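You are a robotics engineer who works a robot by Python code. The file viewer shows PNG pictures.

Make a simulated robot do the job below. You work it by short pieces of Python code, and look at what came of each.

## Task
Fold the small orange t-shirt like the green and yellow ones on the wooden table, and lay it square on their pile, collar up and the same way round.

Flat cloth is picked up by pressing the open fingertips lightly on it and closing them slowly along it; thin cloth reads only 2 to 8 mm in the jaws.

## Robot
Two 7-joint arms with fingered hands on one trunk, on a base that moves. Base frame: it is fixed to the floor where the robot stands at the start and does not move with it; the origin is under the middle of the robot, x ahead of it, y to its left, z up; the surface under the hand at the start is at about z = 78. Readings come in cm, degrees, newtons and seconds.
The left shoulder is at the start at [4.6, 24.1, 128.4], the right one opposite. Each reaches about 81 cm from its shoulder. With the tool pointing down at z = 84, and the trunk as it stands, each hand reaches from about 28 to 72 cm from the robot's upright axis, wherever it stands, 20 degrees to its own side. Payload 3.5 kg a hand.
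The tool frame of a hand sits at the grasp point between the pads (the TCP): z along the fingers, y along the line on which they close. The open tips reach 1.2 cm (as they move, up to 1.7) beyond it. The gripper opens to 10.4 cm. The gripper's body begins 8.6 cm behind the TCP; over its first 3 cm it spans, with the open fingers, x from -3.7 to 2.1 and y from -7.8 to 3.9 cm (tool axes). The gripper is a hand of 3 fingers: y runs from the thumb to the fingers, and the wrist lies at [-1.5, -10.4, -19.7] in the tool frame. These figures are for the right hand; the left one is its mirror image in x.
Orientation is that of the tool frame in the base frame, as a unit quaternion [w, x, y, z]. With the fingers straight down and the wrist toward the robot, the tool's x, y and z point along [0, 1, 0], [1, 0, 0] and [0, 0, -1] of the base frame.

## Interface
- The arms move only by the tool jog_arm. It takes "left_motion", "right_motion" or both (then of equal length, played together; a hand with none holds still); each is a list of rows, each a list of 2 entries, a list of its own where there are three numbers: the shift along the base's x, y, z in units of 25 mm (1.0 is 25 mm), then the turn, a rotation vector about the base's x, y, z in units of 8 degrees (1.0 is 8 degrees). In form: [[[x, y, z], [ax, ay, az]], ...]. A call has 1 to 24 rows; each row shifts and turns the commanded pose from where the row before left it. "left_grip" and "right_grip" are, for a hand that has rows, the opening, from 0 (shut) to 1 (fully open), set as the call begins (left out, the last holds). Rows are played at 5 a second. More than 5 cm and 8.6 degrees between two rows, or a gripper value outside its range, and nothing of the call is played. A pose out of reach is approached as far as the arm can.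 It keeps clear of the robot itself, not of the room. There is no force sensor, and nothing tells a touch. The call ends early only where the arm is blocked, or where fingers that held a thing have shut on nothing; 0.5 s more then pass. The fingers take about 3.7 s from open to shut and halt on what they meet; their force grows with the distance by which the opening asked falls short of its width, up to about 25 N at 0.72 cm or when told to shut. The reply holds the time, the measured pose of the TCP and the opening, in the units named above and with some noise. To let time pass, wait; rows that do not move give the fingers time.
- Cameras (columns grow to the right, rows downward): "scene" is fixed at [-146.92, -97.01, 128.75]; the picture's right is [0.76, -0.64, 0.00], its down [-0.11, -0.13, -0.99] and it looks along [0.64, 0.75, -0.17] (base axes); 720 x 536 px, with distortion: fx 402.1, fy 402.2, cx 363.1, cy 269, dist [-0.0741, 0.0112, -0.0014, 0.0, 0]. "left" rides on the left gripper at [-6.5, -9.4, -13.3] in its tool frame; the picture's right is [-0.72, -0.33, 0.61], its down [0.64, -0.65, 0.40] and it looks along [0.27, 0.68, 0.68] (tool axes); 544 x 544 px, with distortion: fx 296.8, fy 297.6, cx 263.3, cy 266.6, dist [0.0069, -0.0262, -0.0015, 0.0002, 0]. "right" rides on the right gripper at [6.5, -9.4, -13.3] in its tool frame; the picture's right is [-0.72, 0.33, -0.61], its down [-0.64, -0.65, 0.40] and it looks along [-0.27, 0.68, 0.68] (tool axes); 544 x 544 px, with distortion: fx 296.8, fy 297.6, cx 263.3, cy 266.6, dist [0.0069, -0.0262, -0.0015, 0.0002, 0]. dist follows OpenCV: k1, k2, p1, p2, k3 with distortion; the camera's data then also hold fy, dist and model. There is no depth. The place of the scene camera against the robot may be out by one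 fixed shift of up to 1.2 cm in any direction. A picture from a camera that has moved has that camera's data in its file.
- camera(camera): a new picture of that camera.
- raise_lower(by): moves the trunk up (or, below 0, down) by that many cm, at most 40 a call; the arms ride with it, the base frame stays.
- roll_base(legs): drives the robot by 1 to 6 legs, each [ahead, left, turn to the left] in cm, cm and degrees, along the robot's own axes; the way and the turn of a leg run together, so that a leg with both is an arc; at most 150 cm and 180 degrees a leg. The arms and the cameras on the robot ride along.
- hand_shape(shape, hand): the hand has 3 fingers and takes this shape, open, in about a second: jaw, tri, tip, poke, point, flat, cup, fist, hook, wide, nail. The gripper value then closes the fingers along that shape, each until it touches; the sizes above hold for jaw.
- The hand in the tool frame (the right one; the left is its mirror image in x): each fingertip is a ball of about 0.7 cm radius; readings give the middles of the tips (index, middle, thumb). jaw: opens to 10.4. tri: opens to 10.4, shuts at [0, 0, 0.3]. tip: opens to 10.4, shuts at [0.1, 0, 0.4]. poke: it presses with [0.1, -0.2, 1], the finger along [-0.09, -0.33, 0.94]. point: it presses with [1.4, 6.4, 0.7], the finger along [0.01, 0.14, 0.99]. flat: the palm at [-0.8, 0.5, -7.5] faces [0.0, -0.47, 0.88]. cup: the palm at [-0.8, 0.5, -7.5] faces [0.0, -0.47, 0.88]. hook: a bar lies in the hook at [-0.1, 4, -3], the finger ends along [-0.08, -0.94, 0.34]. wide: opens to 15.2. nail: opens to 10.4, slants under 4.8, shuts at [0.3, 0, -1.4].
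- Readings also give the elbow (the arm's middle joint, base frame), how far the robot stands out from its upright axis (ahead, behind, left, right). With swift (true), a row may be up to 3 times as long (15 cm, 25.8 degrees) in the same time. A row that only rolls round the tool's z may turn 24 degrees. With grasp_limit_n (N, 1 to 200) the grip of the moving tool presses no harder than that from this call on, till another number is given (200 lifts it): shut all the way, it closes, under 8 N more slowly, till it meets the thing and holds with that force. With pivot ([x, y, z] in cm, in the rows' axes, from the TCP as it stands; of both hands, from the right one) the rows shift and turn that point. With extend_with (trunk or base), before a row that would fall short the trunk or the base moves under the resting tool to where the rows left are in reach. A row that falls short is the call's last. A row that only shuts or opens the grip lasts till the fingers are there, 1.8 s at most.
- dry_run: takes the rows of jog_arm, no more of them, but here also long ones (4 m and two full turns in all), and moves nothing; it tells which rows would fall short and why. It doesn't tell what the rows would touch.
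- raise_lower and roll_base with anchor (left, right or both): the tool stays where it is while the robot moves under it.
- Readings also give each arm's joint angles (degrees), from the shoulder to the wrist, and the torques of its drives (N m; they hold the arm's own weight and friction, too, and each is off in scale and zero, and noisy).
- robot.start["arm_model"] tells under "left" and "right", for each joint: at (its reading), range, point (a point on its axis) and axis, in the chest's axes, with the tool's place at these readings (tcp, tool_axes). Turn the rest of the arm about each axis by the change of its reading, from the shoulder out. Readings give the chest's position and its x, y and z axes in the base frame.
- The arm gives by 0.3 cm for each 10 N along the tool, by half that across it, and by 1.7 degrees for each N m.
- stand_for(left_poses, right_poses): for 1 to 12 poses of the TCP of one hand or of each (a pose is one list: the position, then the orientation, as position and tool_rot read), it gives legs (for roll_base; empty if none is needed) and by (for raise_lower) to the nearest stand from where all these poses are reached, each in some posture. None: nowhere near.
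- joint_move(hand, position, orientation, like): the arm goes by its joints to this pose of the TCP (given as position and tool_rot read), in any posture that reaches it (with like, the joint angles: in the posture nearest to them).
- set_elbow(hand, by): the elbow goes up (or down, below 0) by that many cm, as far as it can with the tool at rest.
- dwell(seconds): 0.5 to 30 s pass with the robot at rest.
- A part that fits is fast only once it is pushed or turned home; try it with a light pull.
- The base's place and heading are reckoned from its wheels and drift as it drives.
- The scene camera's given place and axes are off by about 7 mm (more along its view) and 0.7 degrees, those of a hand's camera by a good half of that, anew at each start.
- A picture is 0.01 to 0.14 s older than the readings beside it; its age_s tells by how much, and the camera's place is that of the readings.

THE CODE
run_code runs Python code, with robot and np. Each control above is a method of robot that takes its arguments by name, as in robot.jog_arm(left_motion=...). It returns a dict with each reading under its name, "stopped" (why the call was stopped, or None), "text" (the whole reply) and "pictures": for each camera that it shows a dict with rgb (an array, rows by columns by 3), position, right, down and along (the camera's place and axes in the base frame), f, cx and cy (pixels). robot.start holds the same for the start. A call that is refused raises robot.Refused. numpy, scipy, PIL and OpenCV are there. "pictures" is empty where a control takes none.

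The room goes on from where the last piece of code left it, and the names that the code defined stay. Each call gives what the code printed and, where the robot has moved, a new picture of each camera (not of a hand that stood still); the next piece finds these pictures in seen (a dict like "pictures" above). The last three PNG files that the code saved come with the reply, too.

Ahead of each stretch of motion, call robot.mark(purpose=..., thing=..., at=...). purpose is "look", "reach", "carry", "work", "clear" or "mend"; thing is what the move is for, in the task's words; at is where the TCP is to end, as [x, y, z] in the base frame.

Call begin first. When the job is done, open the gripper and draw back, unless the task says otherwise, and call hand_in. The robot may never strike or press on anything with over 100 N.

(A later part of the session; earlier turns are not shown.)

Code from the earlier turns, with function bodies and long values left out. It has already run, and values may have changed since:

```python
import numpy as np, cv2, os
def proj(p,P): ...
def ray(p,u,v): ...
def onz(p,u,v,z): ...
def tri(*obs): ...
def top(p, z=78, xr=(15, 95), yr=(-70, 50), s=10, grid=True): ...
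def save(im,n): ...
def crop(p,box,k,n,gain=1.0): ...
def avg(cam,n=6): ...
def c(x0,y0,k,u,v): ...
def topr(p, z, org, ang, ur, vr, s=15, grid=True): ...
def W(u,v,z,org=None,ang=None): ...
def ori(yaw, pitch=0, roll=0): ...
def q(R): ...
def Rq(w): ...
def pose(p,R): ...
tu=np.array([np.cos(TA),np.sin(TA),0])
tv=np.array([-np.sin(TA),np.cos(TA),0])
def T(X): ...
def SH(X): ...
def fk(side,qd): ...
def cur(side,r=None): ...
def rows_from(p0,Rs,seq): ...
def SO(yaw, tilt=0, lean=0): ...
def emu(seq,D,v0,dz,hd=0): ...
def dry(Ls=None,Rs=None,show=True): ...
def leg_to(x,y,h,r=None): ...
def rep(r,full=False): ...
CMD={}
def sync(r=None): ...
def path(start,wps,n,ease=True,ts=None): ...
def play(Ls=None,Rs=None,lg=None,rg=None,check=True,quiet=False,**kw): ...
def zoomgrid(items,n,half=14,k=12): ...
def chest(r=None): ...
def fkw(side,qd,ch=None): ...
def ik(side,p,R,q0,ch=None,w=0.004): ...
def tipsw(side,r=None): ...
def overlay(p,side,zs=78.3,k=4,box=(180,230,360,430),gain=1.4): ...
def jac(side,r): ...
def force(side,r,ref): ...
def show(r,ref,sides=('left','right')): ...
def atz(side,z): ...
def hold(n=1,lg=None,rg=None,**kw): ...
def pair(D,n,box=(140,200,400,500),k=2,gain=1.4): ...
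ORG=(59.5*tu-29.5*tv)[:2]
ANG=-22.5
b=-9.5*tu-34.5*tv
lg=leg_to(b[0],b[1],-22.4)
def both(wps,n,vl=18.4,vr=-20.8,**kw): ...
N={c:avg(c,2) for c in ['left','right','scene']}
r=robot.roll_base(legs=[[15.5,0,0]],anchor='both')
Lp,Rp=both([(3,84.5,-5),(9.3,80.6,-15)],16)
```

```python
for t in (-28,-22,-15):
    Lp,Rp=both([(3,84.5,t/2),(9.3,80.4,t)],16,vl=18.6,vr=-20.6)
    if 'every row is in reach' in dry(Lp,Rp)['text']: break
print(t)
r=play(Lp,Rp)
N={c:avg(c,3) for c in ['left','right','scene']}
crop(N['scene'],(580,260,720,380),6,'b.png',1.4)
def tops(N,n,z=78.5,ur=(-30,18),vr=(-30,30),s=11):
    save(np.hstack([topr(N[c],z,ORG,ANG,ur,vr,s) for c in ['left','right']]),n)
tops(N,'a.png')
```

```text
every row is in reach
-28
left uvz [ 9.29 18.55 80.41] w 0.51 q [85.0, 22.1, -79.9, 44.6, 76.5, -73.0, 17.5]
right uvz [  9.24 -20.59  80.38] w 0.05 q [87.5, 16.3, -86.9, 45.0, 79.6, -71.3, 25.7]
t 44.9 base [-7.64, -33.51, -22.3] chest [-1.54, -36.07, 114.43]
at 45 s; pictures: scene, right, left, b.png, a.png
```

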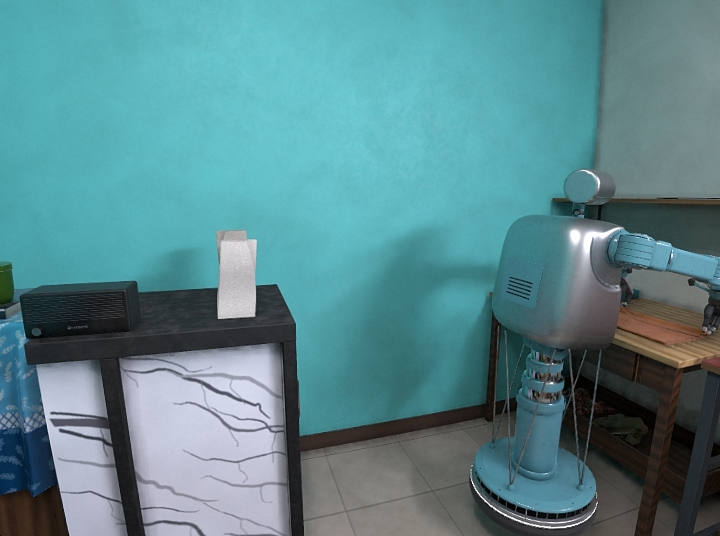

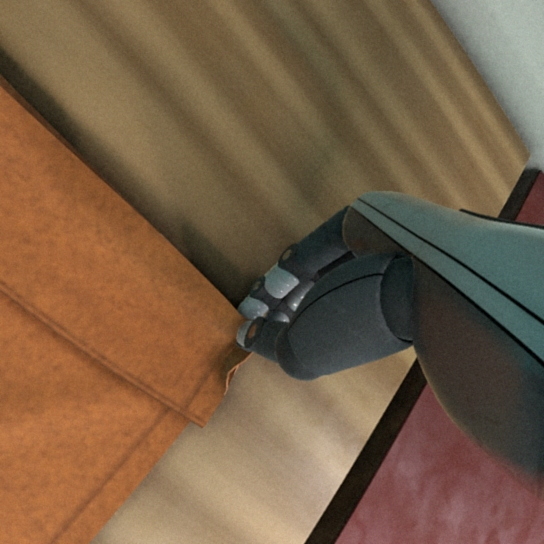

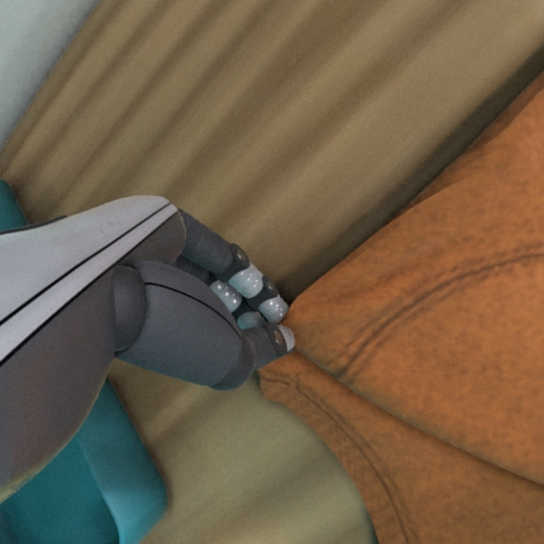

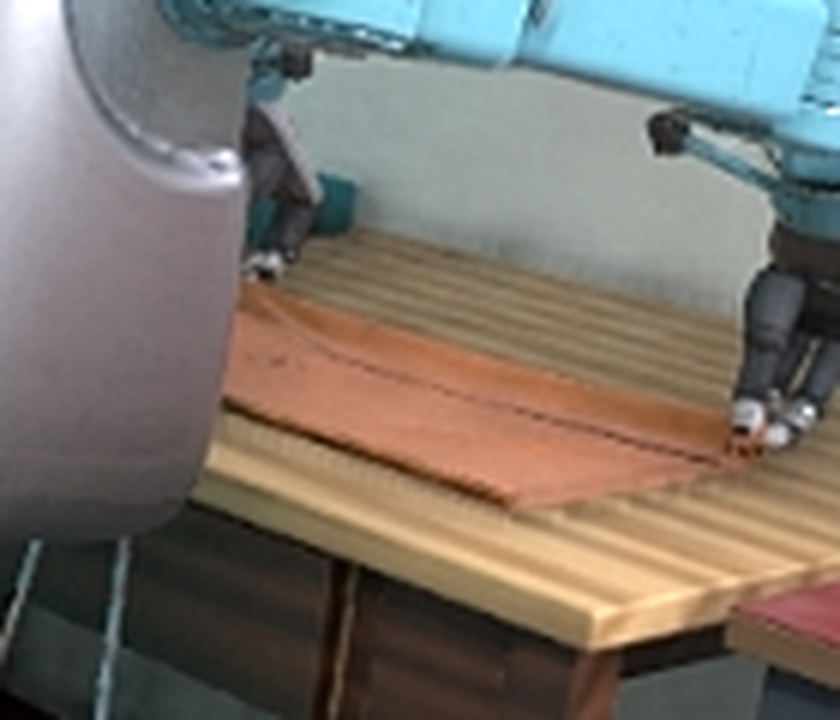

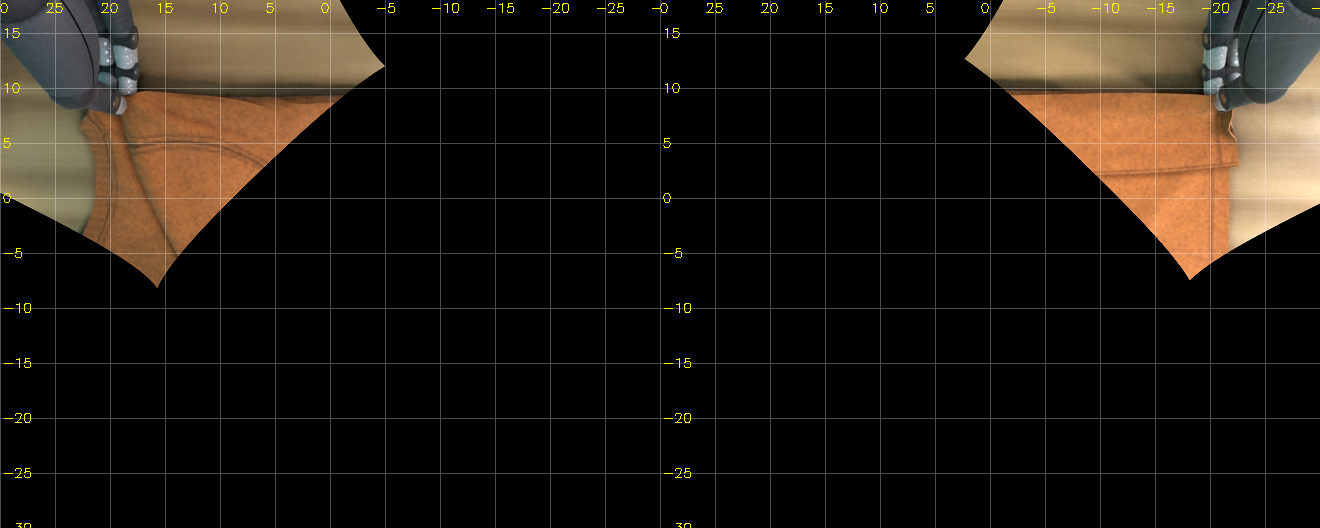

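```python
robot.mark(purpose='clear',thing='folded edge of the orange t-shirt',at=W(11.5,19.5,85).tolist())
r=hold(4,.24,.24)
Lp=path(CMD['left'],[(W(11,19.3,82.3),SO(-5,-24)),(W(10,19.5,87),SO(-12,-12))],6)
Rp=path(CMD['right'],[(W(11,-21.3,82.3),SO(5,-24)),(W(10,-21.5,87),SO(12,-12))],6)
r=play(Lp,Rp,lg=.36,rg=.36)
N={c:avg(c,2) for c in ['left','right','scene']}
crop(N['scene'],(580,260,720,380),6,'b.png',1.4)
tops(N,'a.png')
```

```text
left uvz [10.03 19.52 86.99] w 3.59 q [88.4, 38.0, -80.1, 72.6, 72.6, -65.2, 24.2]
right uvz [  9.98 -21.52  86.95] w 3.54 q [92.8, 32.1, -88.0, 74.1, 72.5, -63.4, 34.5]
t 48.2 base [-7.64, -33.51, -22.3] chest [-1.49, -36.09, 114.34]
at 48 s; pictures: scene, right, left, b.png, a.png
```

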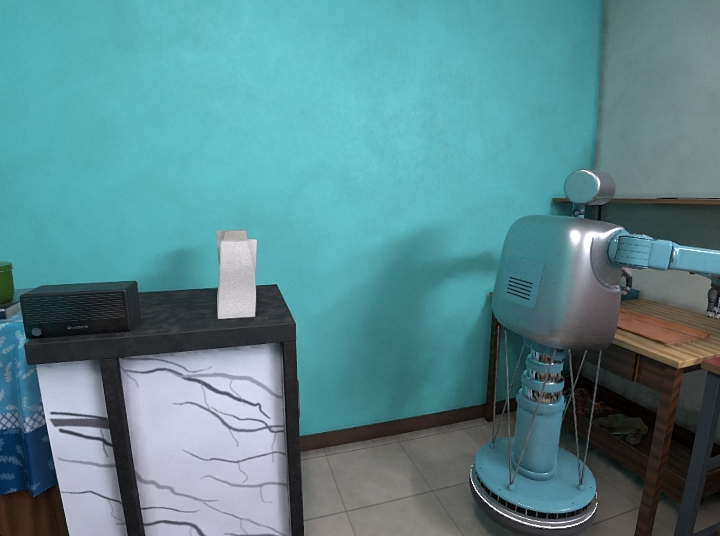

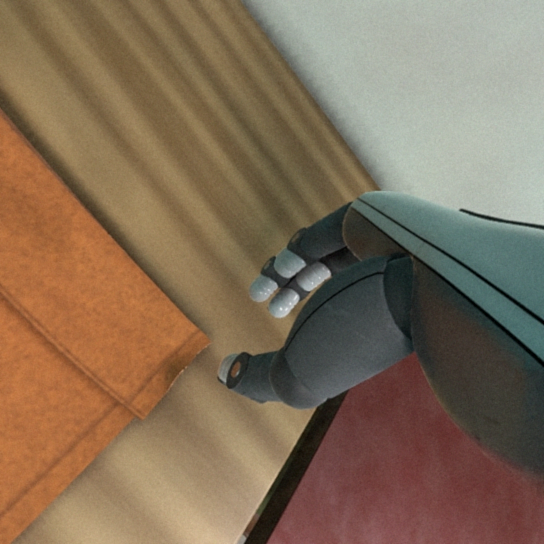

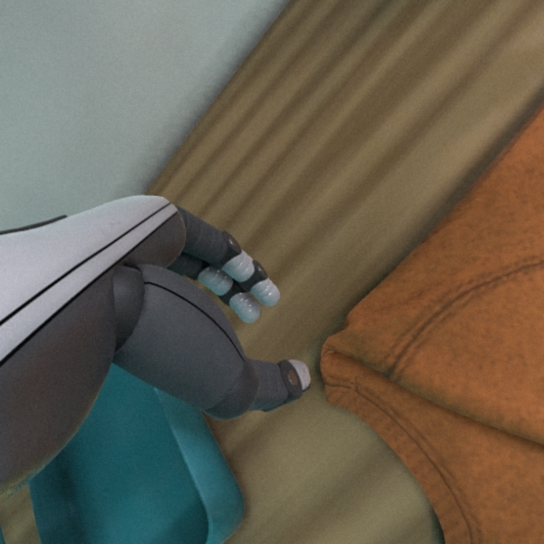

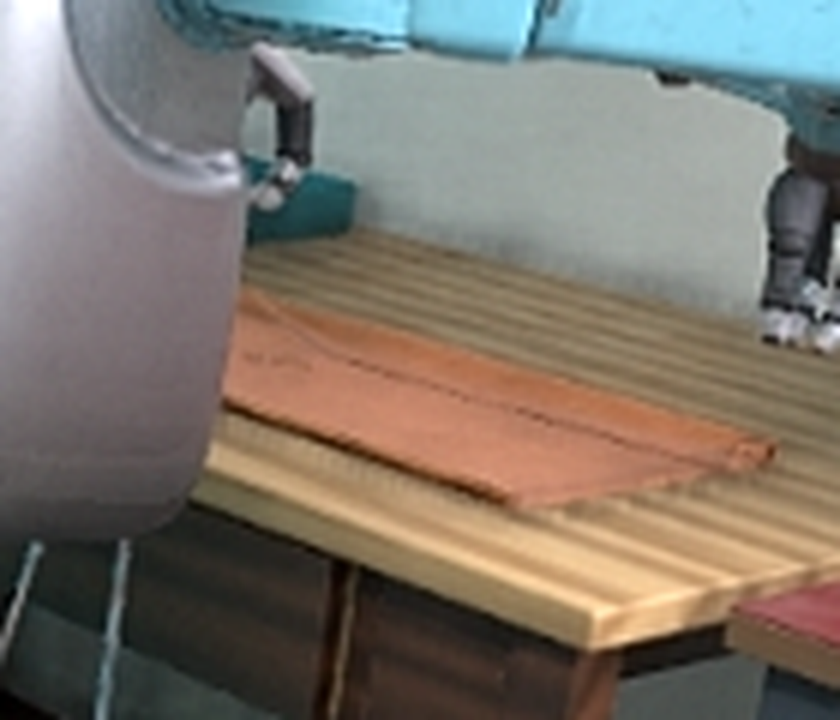

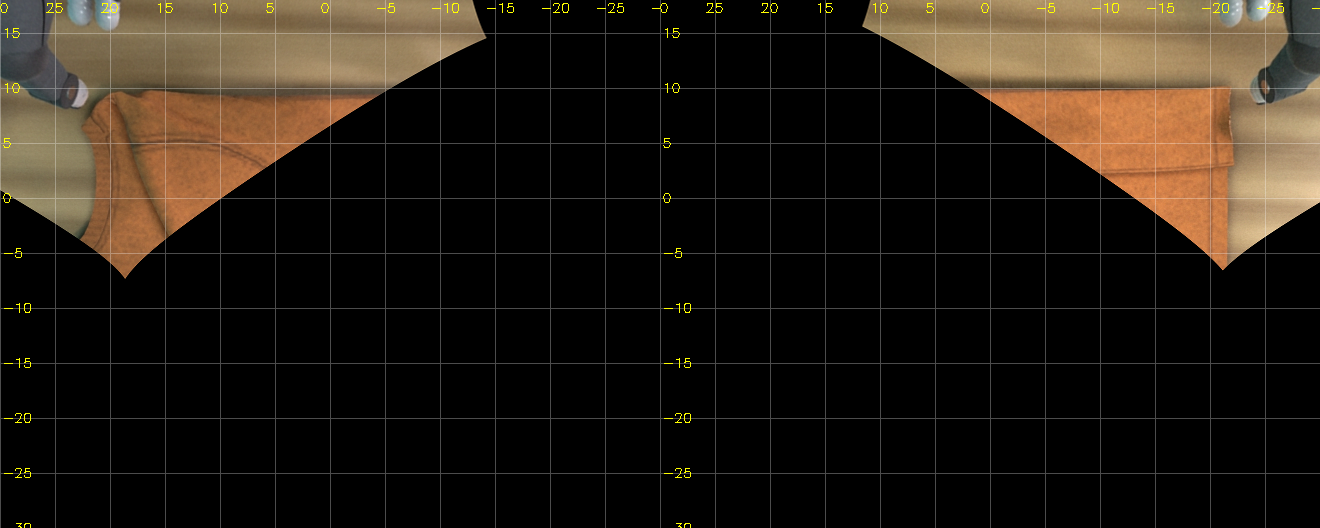

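```python
robot.mark(purpose='reach',thing='second sleeve and hem corner of the orange t-shirt',at=W(-20.5,9,79.2).tolist())
Lw=[(W(-4,15,90),SO(-40,-3)),(W(-17.5,11,88),SO(-58,-5))]
Rw=[(W(-2,-20.5,90),SO(45,-3)),(W(-12.5,-19,88),SO(70,0))]
d=dry(Lw+[(W(-20.5,9,79.2),SO(-58)),(W(-7,9,91),SO(-58,-10)),(W(7,9,81),SO(-58,-20))],Rw+[(W(-13.5,-18,79.2),SO(70)),(W(-7,-18,85),SO(70,-15)),(W(0,-18,80.5),SO(70,-35))])
if 'every row' in d['text']:
    r=play(path(CMD['left'],Lw,15),path(CMD['right'],Rw,15))
    N={c:avg(c,4) for c in ['left','right','scene']}
    tops(N,'a.png')
```

```text
every row is in reach
left uvz [-17.54  11.05  87.99] w 3.59 q [79.2, 66.3, -81.3, 138.8, 70.9, -55.0, 16.6]
right uvz [-12.58 -19.01  87.99] w 3.54 q [85.3, 62.0, -86.1, 127.6, 81.5, -49.6, -5.1]
t 51.7 base [-7.64, -33.51, -22.3] chest [-1.51, -36.08, 114.4]
at 52 s; pictures: scene, right, left, a.png
```

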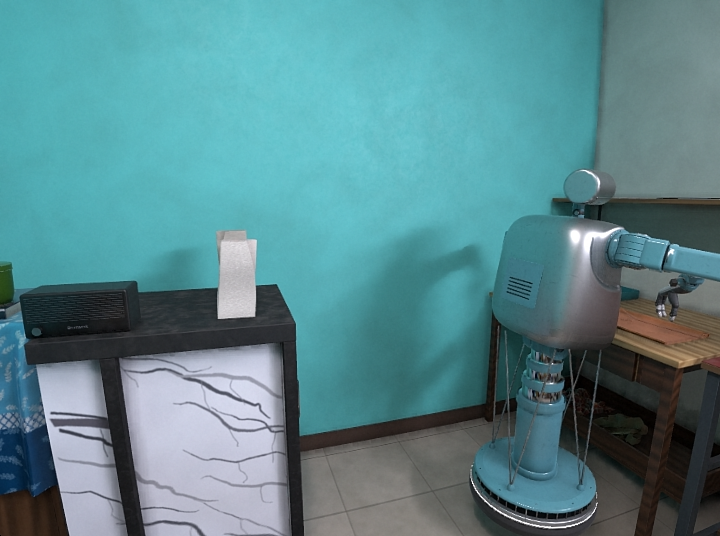

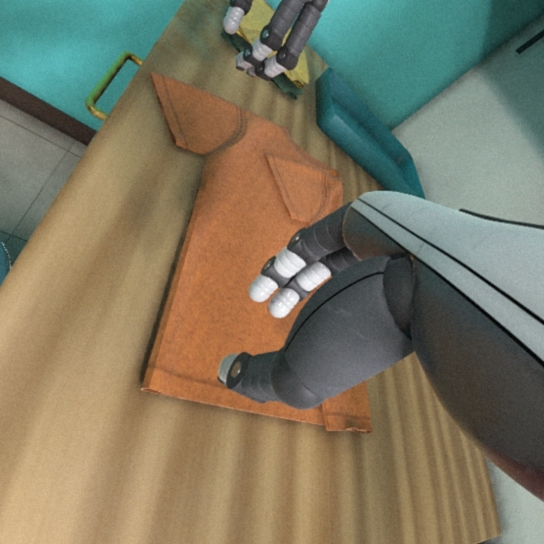

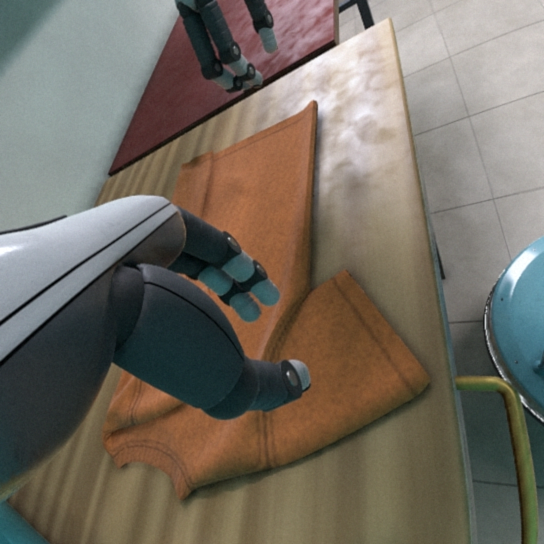

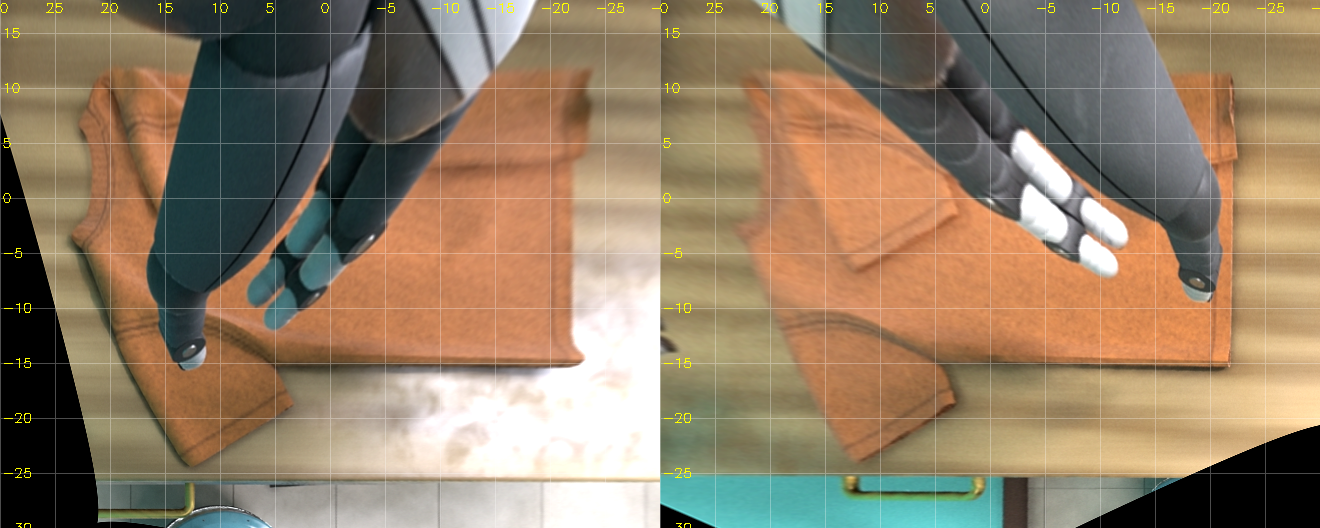

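```python
gl=(-20.5,9.3); gr=(-13.7,-18.2); yl,yr=-59,80
r=play(path(CMD['left'],[(W(gl[0],gl[1],81.5),SO(yl)),(W(gl[0],gl[1],79.9),SO(yl))],9),path(CMD['right'],[(W(gr[0],gr[1],81.5),SO(yr)),(W(gr[0],gr[1],79.9),SO(yr))],9),lg=.32,rg=.32)
ref=r
r=play(path(CMD['left'],[atz('left',79.15)],3),path(CMD['right'],[atz('right',79.15)],3),quiet=True,check=False); show(r,ref)
N={c:avg(c,2) for c in ['left','right']}
save(np.hstack([overlay(N['left'],'left',box=(180,230,400,450),k=3),overlay(N['right'],'right',box=(140,230,360,450),k=3)]),'a.png')
```

```text
left uvz [-20.56   9.33  79.93] w 3.24 q [65.2, 63.7, -89.5, 140.3, 40.4, -48.1, 26.5]
right uvz [-13.73 -18.24  79.84] w 3.35 q [78.0, 57.4, -93.1, 119.8, 81.1, -41.8, -21.5]
t 54.0 base [-7.64, -33.51, -22.3] chest [-1.52, -36.09, 114.4]
  left cmd z 79.15 z 79.31 F [ 1.1 -1.   1.5] tips [[-0.58, 2.35, 0.36], [1.09, 2.35, 0.4], [0.04, -2.34, 0.34]] w 3.35
  right cmd z 79.15 z 79.34 F [0.9 0.3 2.2] tips [[0.6, 2.3, 0.36], [-1.12, 2.39, 0.36], [0.02, -2.48, 0.2]] w 3.35
at 55 s; pictures: scene, right, left, a.png
```

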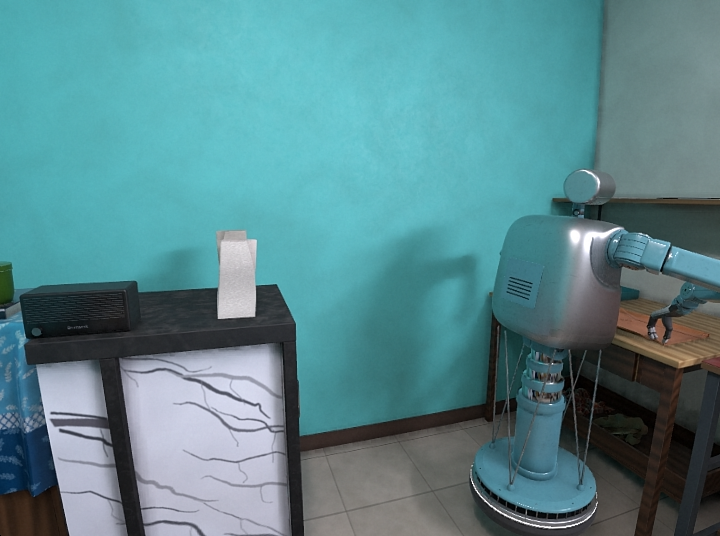

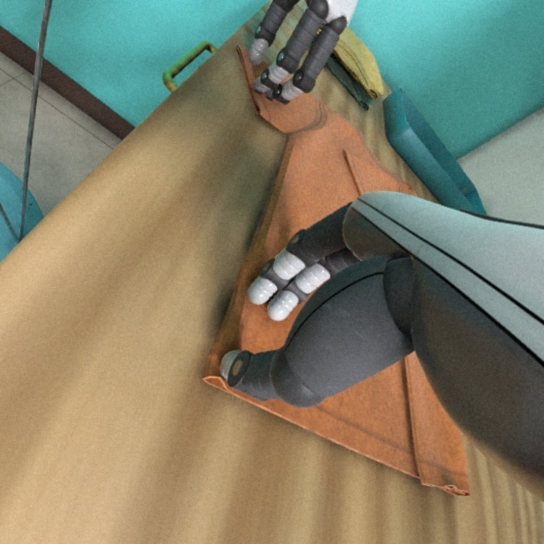

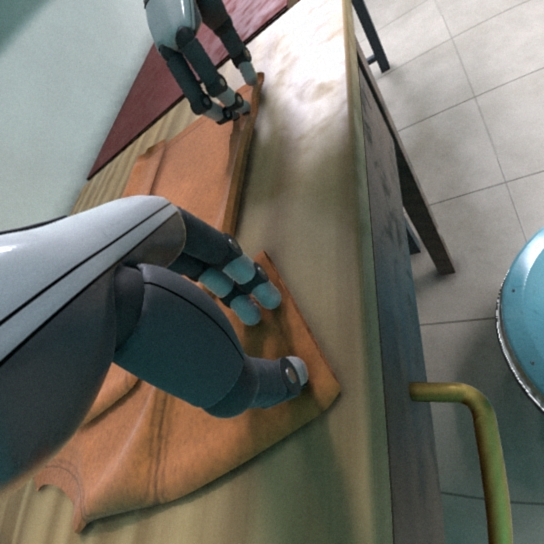

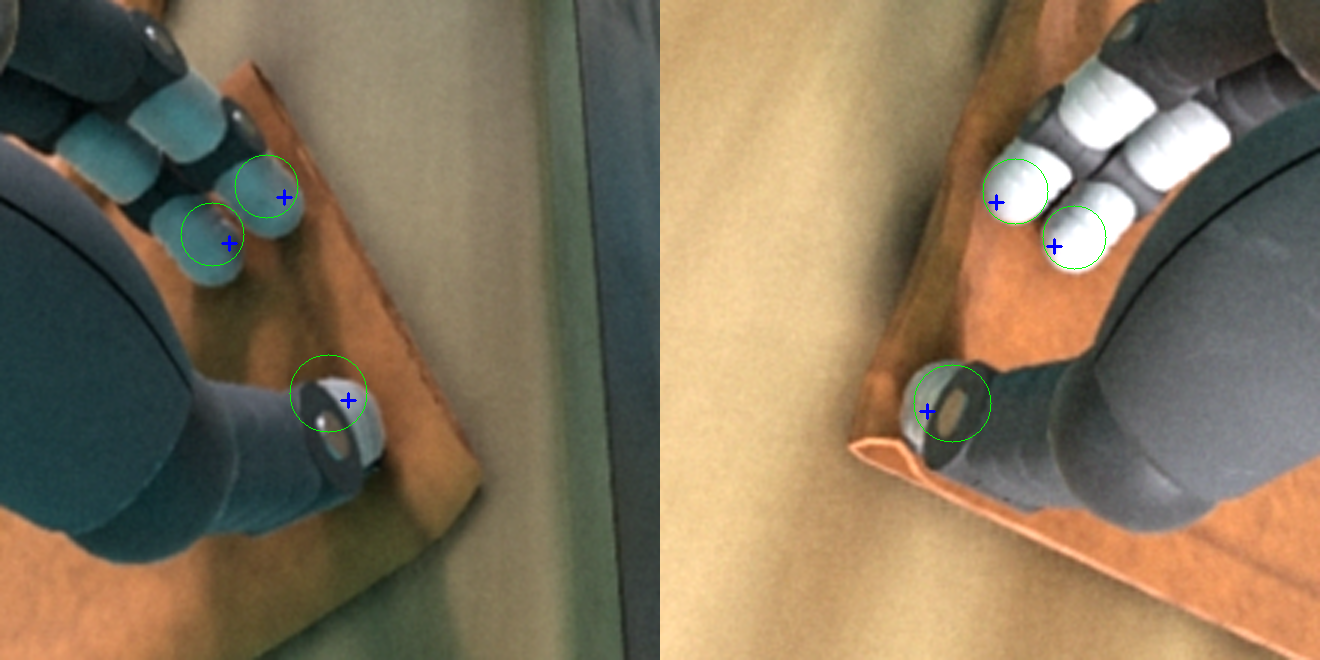

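```python
def slide(side,d,n,tail=3):
    p,R=CMD[side]; y=R.apply([0,1,0]); y[2]=0; y/=np.linalg.norm(y)
    return [(p+y*d*min(1,(i+1)/n),R) for i in range(n+tail)]
r=play(slide('left',1.3,5,4),slide('right',1.3,5,4),lg=0,rg=0,check=False); show(r,ref)
N={c:robot.camera(camera=c)['pictures'][c] for c in ['left','right']}
pair(N,'a.png')
pl=SH(CMD['left'][0]); pr=SH(CMD['right'][0]); print(pl,pr)
```

```text
left uvz [-19.81   8.11  79.38] w 0.0 q [64.7, 60.3, -89.0, 138.1, 39.5, -49.1, 27.3]
right uvz [-13.46 -16.86  79.38] w 0.0 q [77.3, 54.7, -92.9, 118.7, 78.8, -41.7, -19.0]
t 57.3 base [-7.64, -33.51, -22.3] chest [-1.55, -36.08, 114.39]
  left cmd z 79.15 z 79.38 F [ 0.5 -2.1  2.5] tips [[-0.64, 0.34, 0.36], [1.13, 0.2, 0.43], [-0.03, -0.99, 0.51]] w 0.0
  right cmd z 79.15 z 79.38 F [ 0.4 -0.2  5.8] tips [[0.59, 0.31, 0.4], [-1.19, 0.03, 0.17], [0.05, -1.02, 0.31]] w 0.0
[-19.83   8.19  79.15] [-13.47 -16.92  79.15]
at 58 s; pictures: scene, right, left, a.png
```

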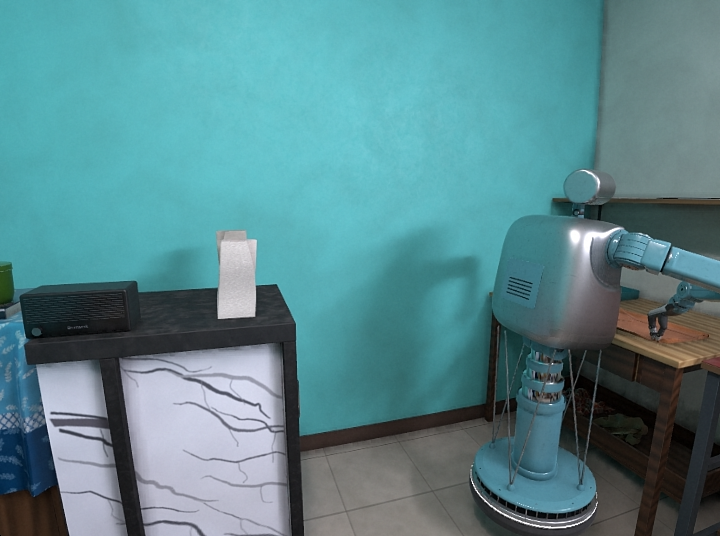

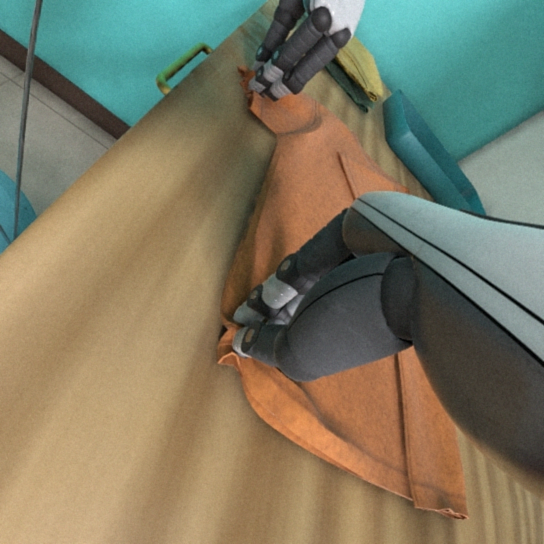

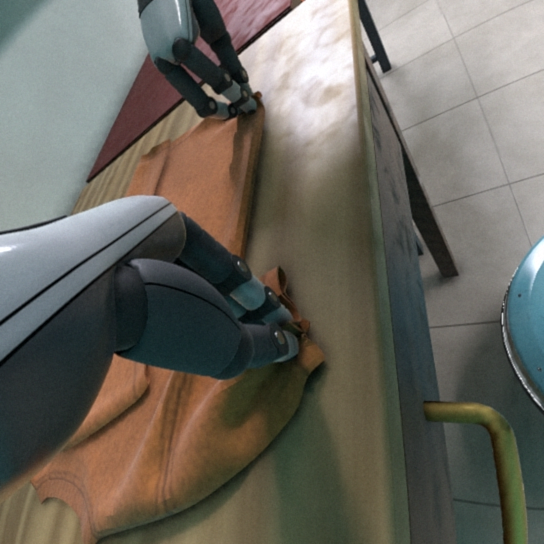

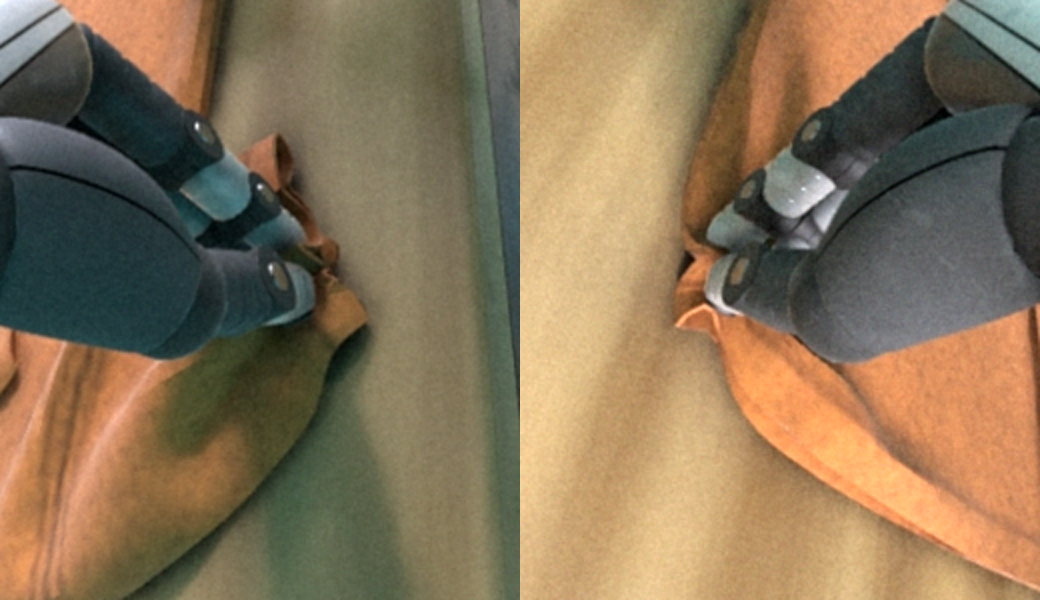

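```python
robot.mark(purpose='work',thing='orange t-shirt: fold the second side onto the back',at=W(4.2,8.3,81).tolist())
def arc(p0,uf,u1,z1,h,yaw,t1,a0,a1,n,v1=None):
    out=[]; v1=p0[1] if v1 is None else v1
    for i in range(1,n+1):
        s=i/n; s=.5*s+.25*(1-np.cos(np.pi*s)); a=np.radians(a0+(a1-a0)*s); f=a/np.pi
        u=(p0[0]+u1)/2-(u1-p0[0])/2*np.cos(a); z=p0[2]+(z1-p0[2])*f+h*np.sin(a)
        out.append((W(u,p0[1]+(v1-p0[1])*f,z),SO(yaw,t1*f)))
    return out
aL=dict(p0=pl,uf=-7.9,u1=4.0,z1=81.0,h=9.8,yaw=yl,t1=-25,v1=8.5)
aR=dict(p0=pr,uf=-7.9,u1=-2.3,z1=80.5,h=4.3,yaw=yr,t1=-40,v1=-17.2)
r=play(arc(a0=0,a1=95,n=12,**aL),arc(a0=0,a1=95,n=12,**aR))
N={c:avg(c,2) for c in ['left','right','scene']}
crop(N['scene'],(580,260,720,380),6,'b.png',1.4)
```

```text
left uvz [-6.87  8.36 89.88] w 0.0 q [86.4, 47.8, -79.3, 107.2, 92.2, -62.6, 0.2]
right uvz [ -7.45 -17.03  84.18] w 0.0 q [84.0, 41.1, -86.6, 88.1, 114.0, -65.6, -35.8]
t 60.6 base [-7.64, -33.51, -22.3] chest [-1.5, -36.09, 114.33]
at 63 s; pictures: scene, right, left, b.png
```

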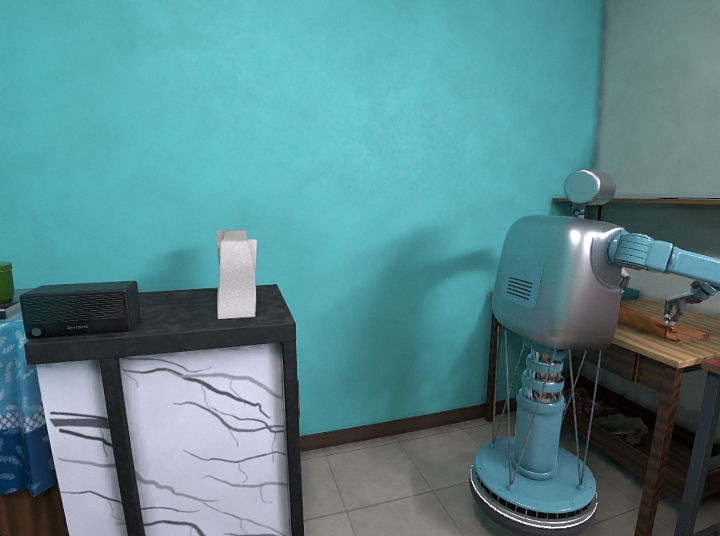

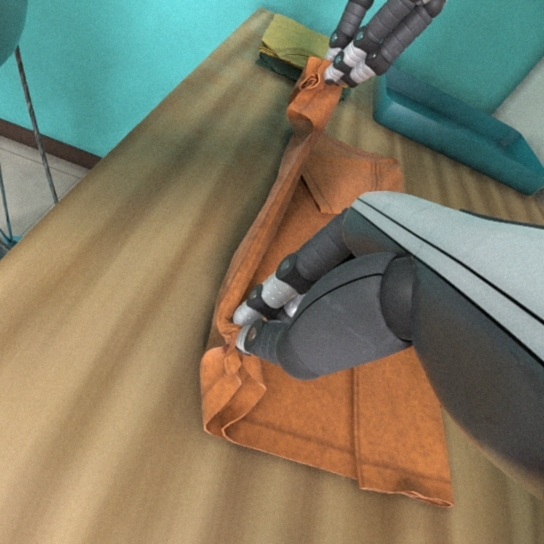

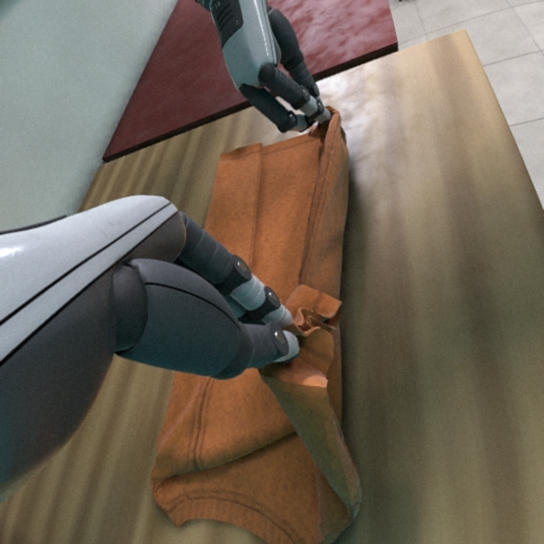

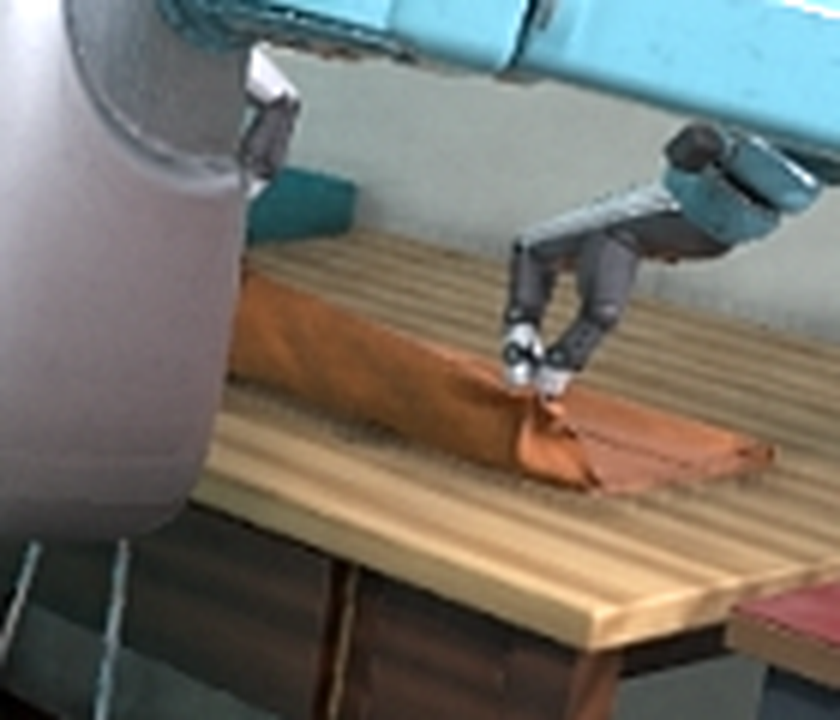

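```python
r=play(arc(a0=95,a1=180,n=11,**aL),arc(a0=95,a1=180,n=11,**aR))
N={c:avg(c,3) for c in ['left','right','scene']}
crop(N['scene'],(580,260,720,380),6,'b.png',1.4)
tops(N,'a.png',z=79,ur=(-15,15),vr=(-27,27),s=13)
```

```text
left uvz [ 3.95  8.5  81.04] w 0.0 q [81.5, 20.4, -76.6, 47.5, 102.9, -73.6, -32.7]
right uvz [ -2.35 -17.2   80.51] w 0.0 q [81.2, 11.0, -84.5, 23.7, 123.5, -94.3, -57.8]
t 70.1 base [-7.64, -33.51, -22.3] chest [-1.51, -36.11, 114.33]
at 74 s; pictures: scene, right, left, b.png, a.png
```

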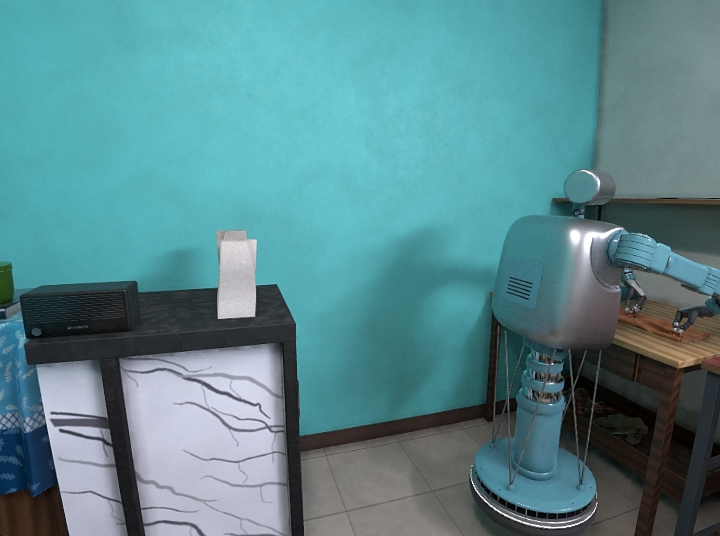

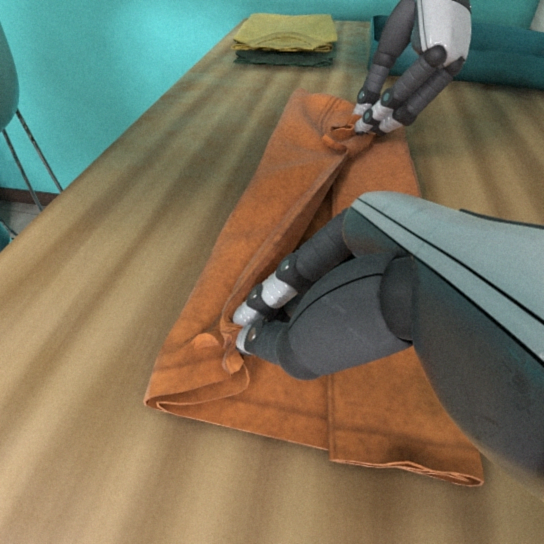

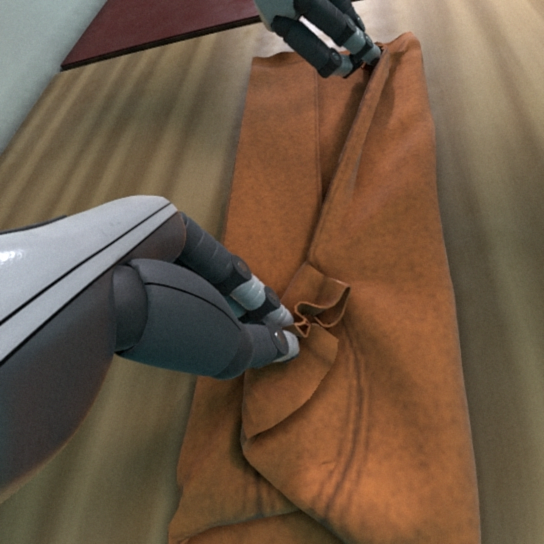

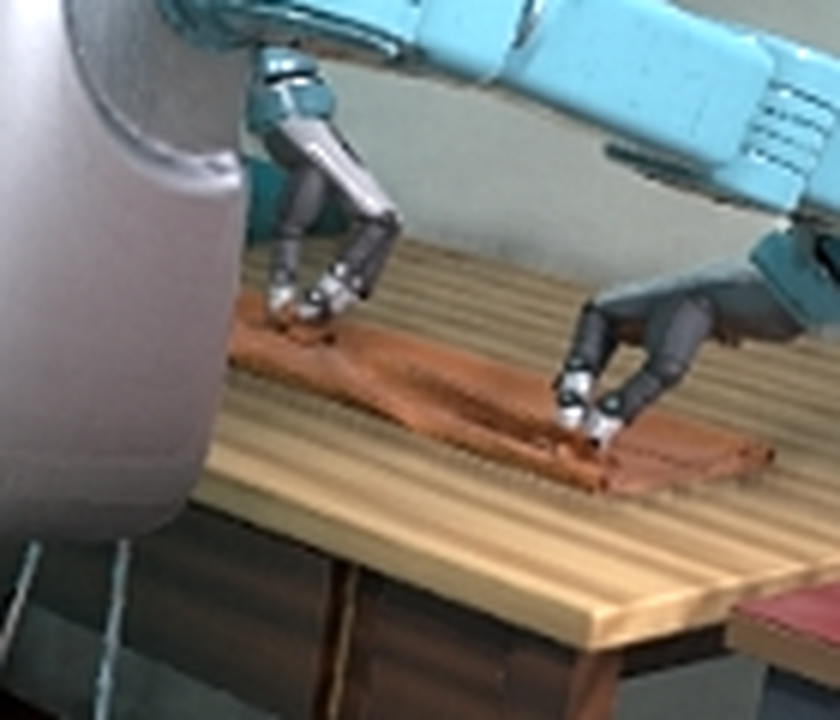

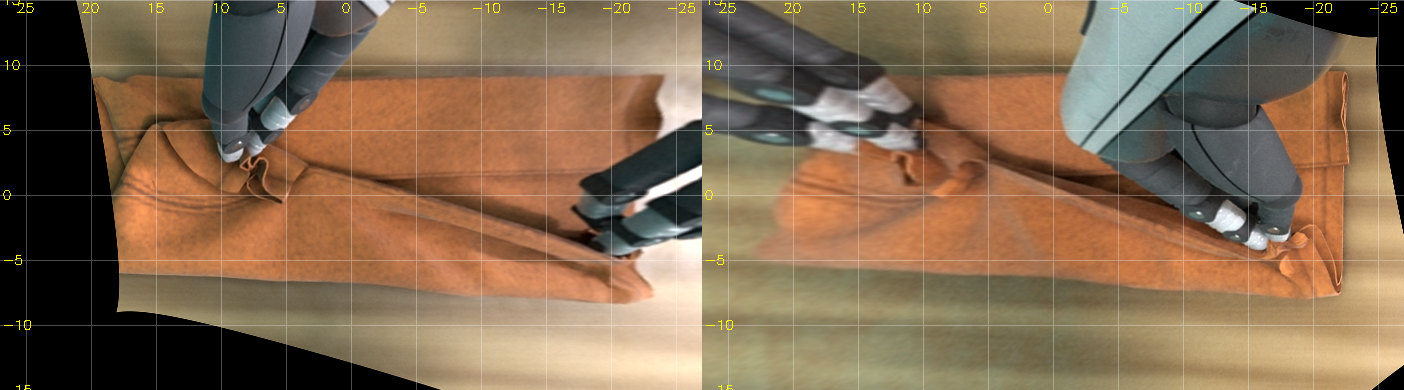

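```python
robot.mark(purpose='mend',thing='second side fold of the orange t-shirt, 2 cm too narrow at the shoulder',at=W(0.5,9,81.2).tolist())
for t in (-55,-48,-42,-35):
    Lp=path(CMD['left'],[(W(0,8.8,85),SO(yl,-25)),(W(-5,9,86.3),SO(yl,-25)),(W(-2,9,84.3),SO(yl,(t-25)/2)),(W(0.5,9,81.3),SO(yl,t))],18)
    if 'every row' in dry(Lp,show=False)['text']: break
print(t)
r=play(Lp)
N={c:avg(c,3) for c in ['left','right','scene']}
tops(N,'a.png',z=79,ur=(-15,15),vr=(-27,27),s=13)
```

```text
-42
left uvz [ 0.44  8.97 81.33] w 0.0 q [83.0, 9.8, -79.4, 23.5, 111.1, -89.7, -37.8]
right uvz [ -2.34 -17.18  80.51] w 0.0 q [81.1, 10.2, -84.6, 22.2, 123.4, -94.6, -58.5]
t 80.2 base [-7.64, -33.51, -22.3] chest [-1.54, -36.05, 114.46]
at 80 s; pictures: scene, left, a.png
```

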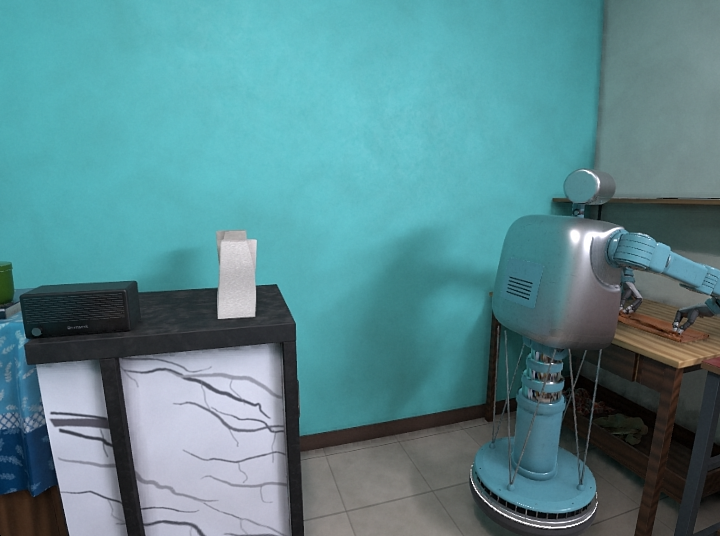

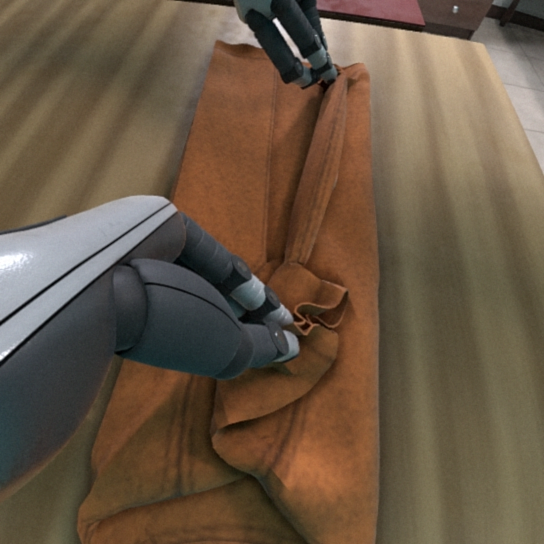

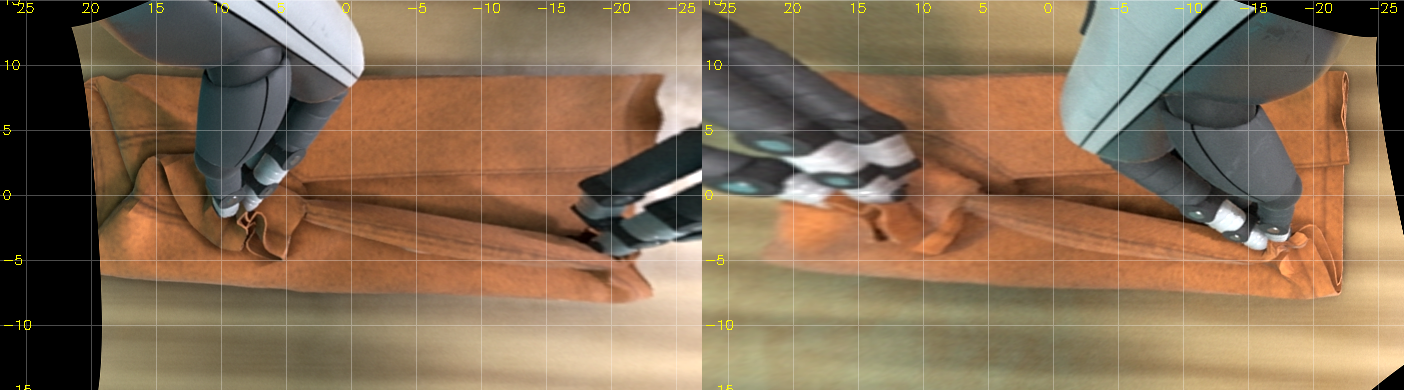

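```python
robot.mark(purpose='clear',thing='second side of the orange t-shirt',at=W(0,11,90).tolist())
r=hold(4,.25,.25)
Lp=path(CMD['left'],[(W(2.5,9,83),SO(yl,-33)),(W(2,11,87),SO(-62,-15)),(W(-2,16,92),SO(-70,-5))],11)
Rp=path(CMD['right'],[(W(-0.3,-17.2,82.3),SO(yr,-30)),(W(-0.5,-16,87),SO(80,-15)),(W(-3,-12,92),SO(80,-5))],11)
r=play(Lp,Rp,lg=.36,rg=.36)
N={c:avg(c,3) for c in ['left','right','scene']}
crop(N['scene'],(580,260,720,380),6,'b.png',1.4)
tops(N,'a.png',z=79,ur=(-15,15),vr=(-27,27),s=13)
```

```text
left uvz [-1.98 16.03 91.97] w 3.86 q [86.3, 52.9, -74.3, 95.2, 103.7, -66.5, -31.8]
right uvz [ -3.   -11.97  91.95] w 3.7 q [95.4, 37.5, -87.3, 94.0, 106.2, -58.6, -27.3]
t 84.5 base [-7.64, -33.51, -22.3] chest [-1.49, -36.08, 114.41]
at 84 s; pictures: scene, right, left, b.png, a.png
```

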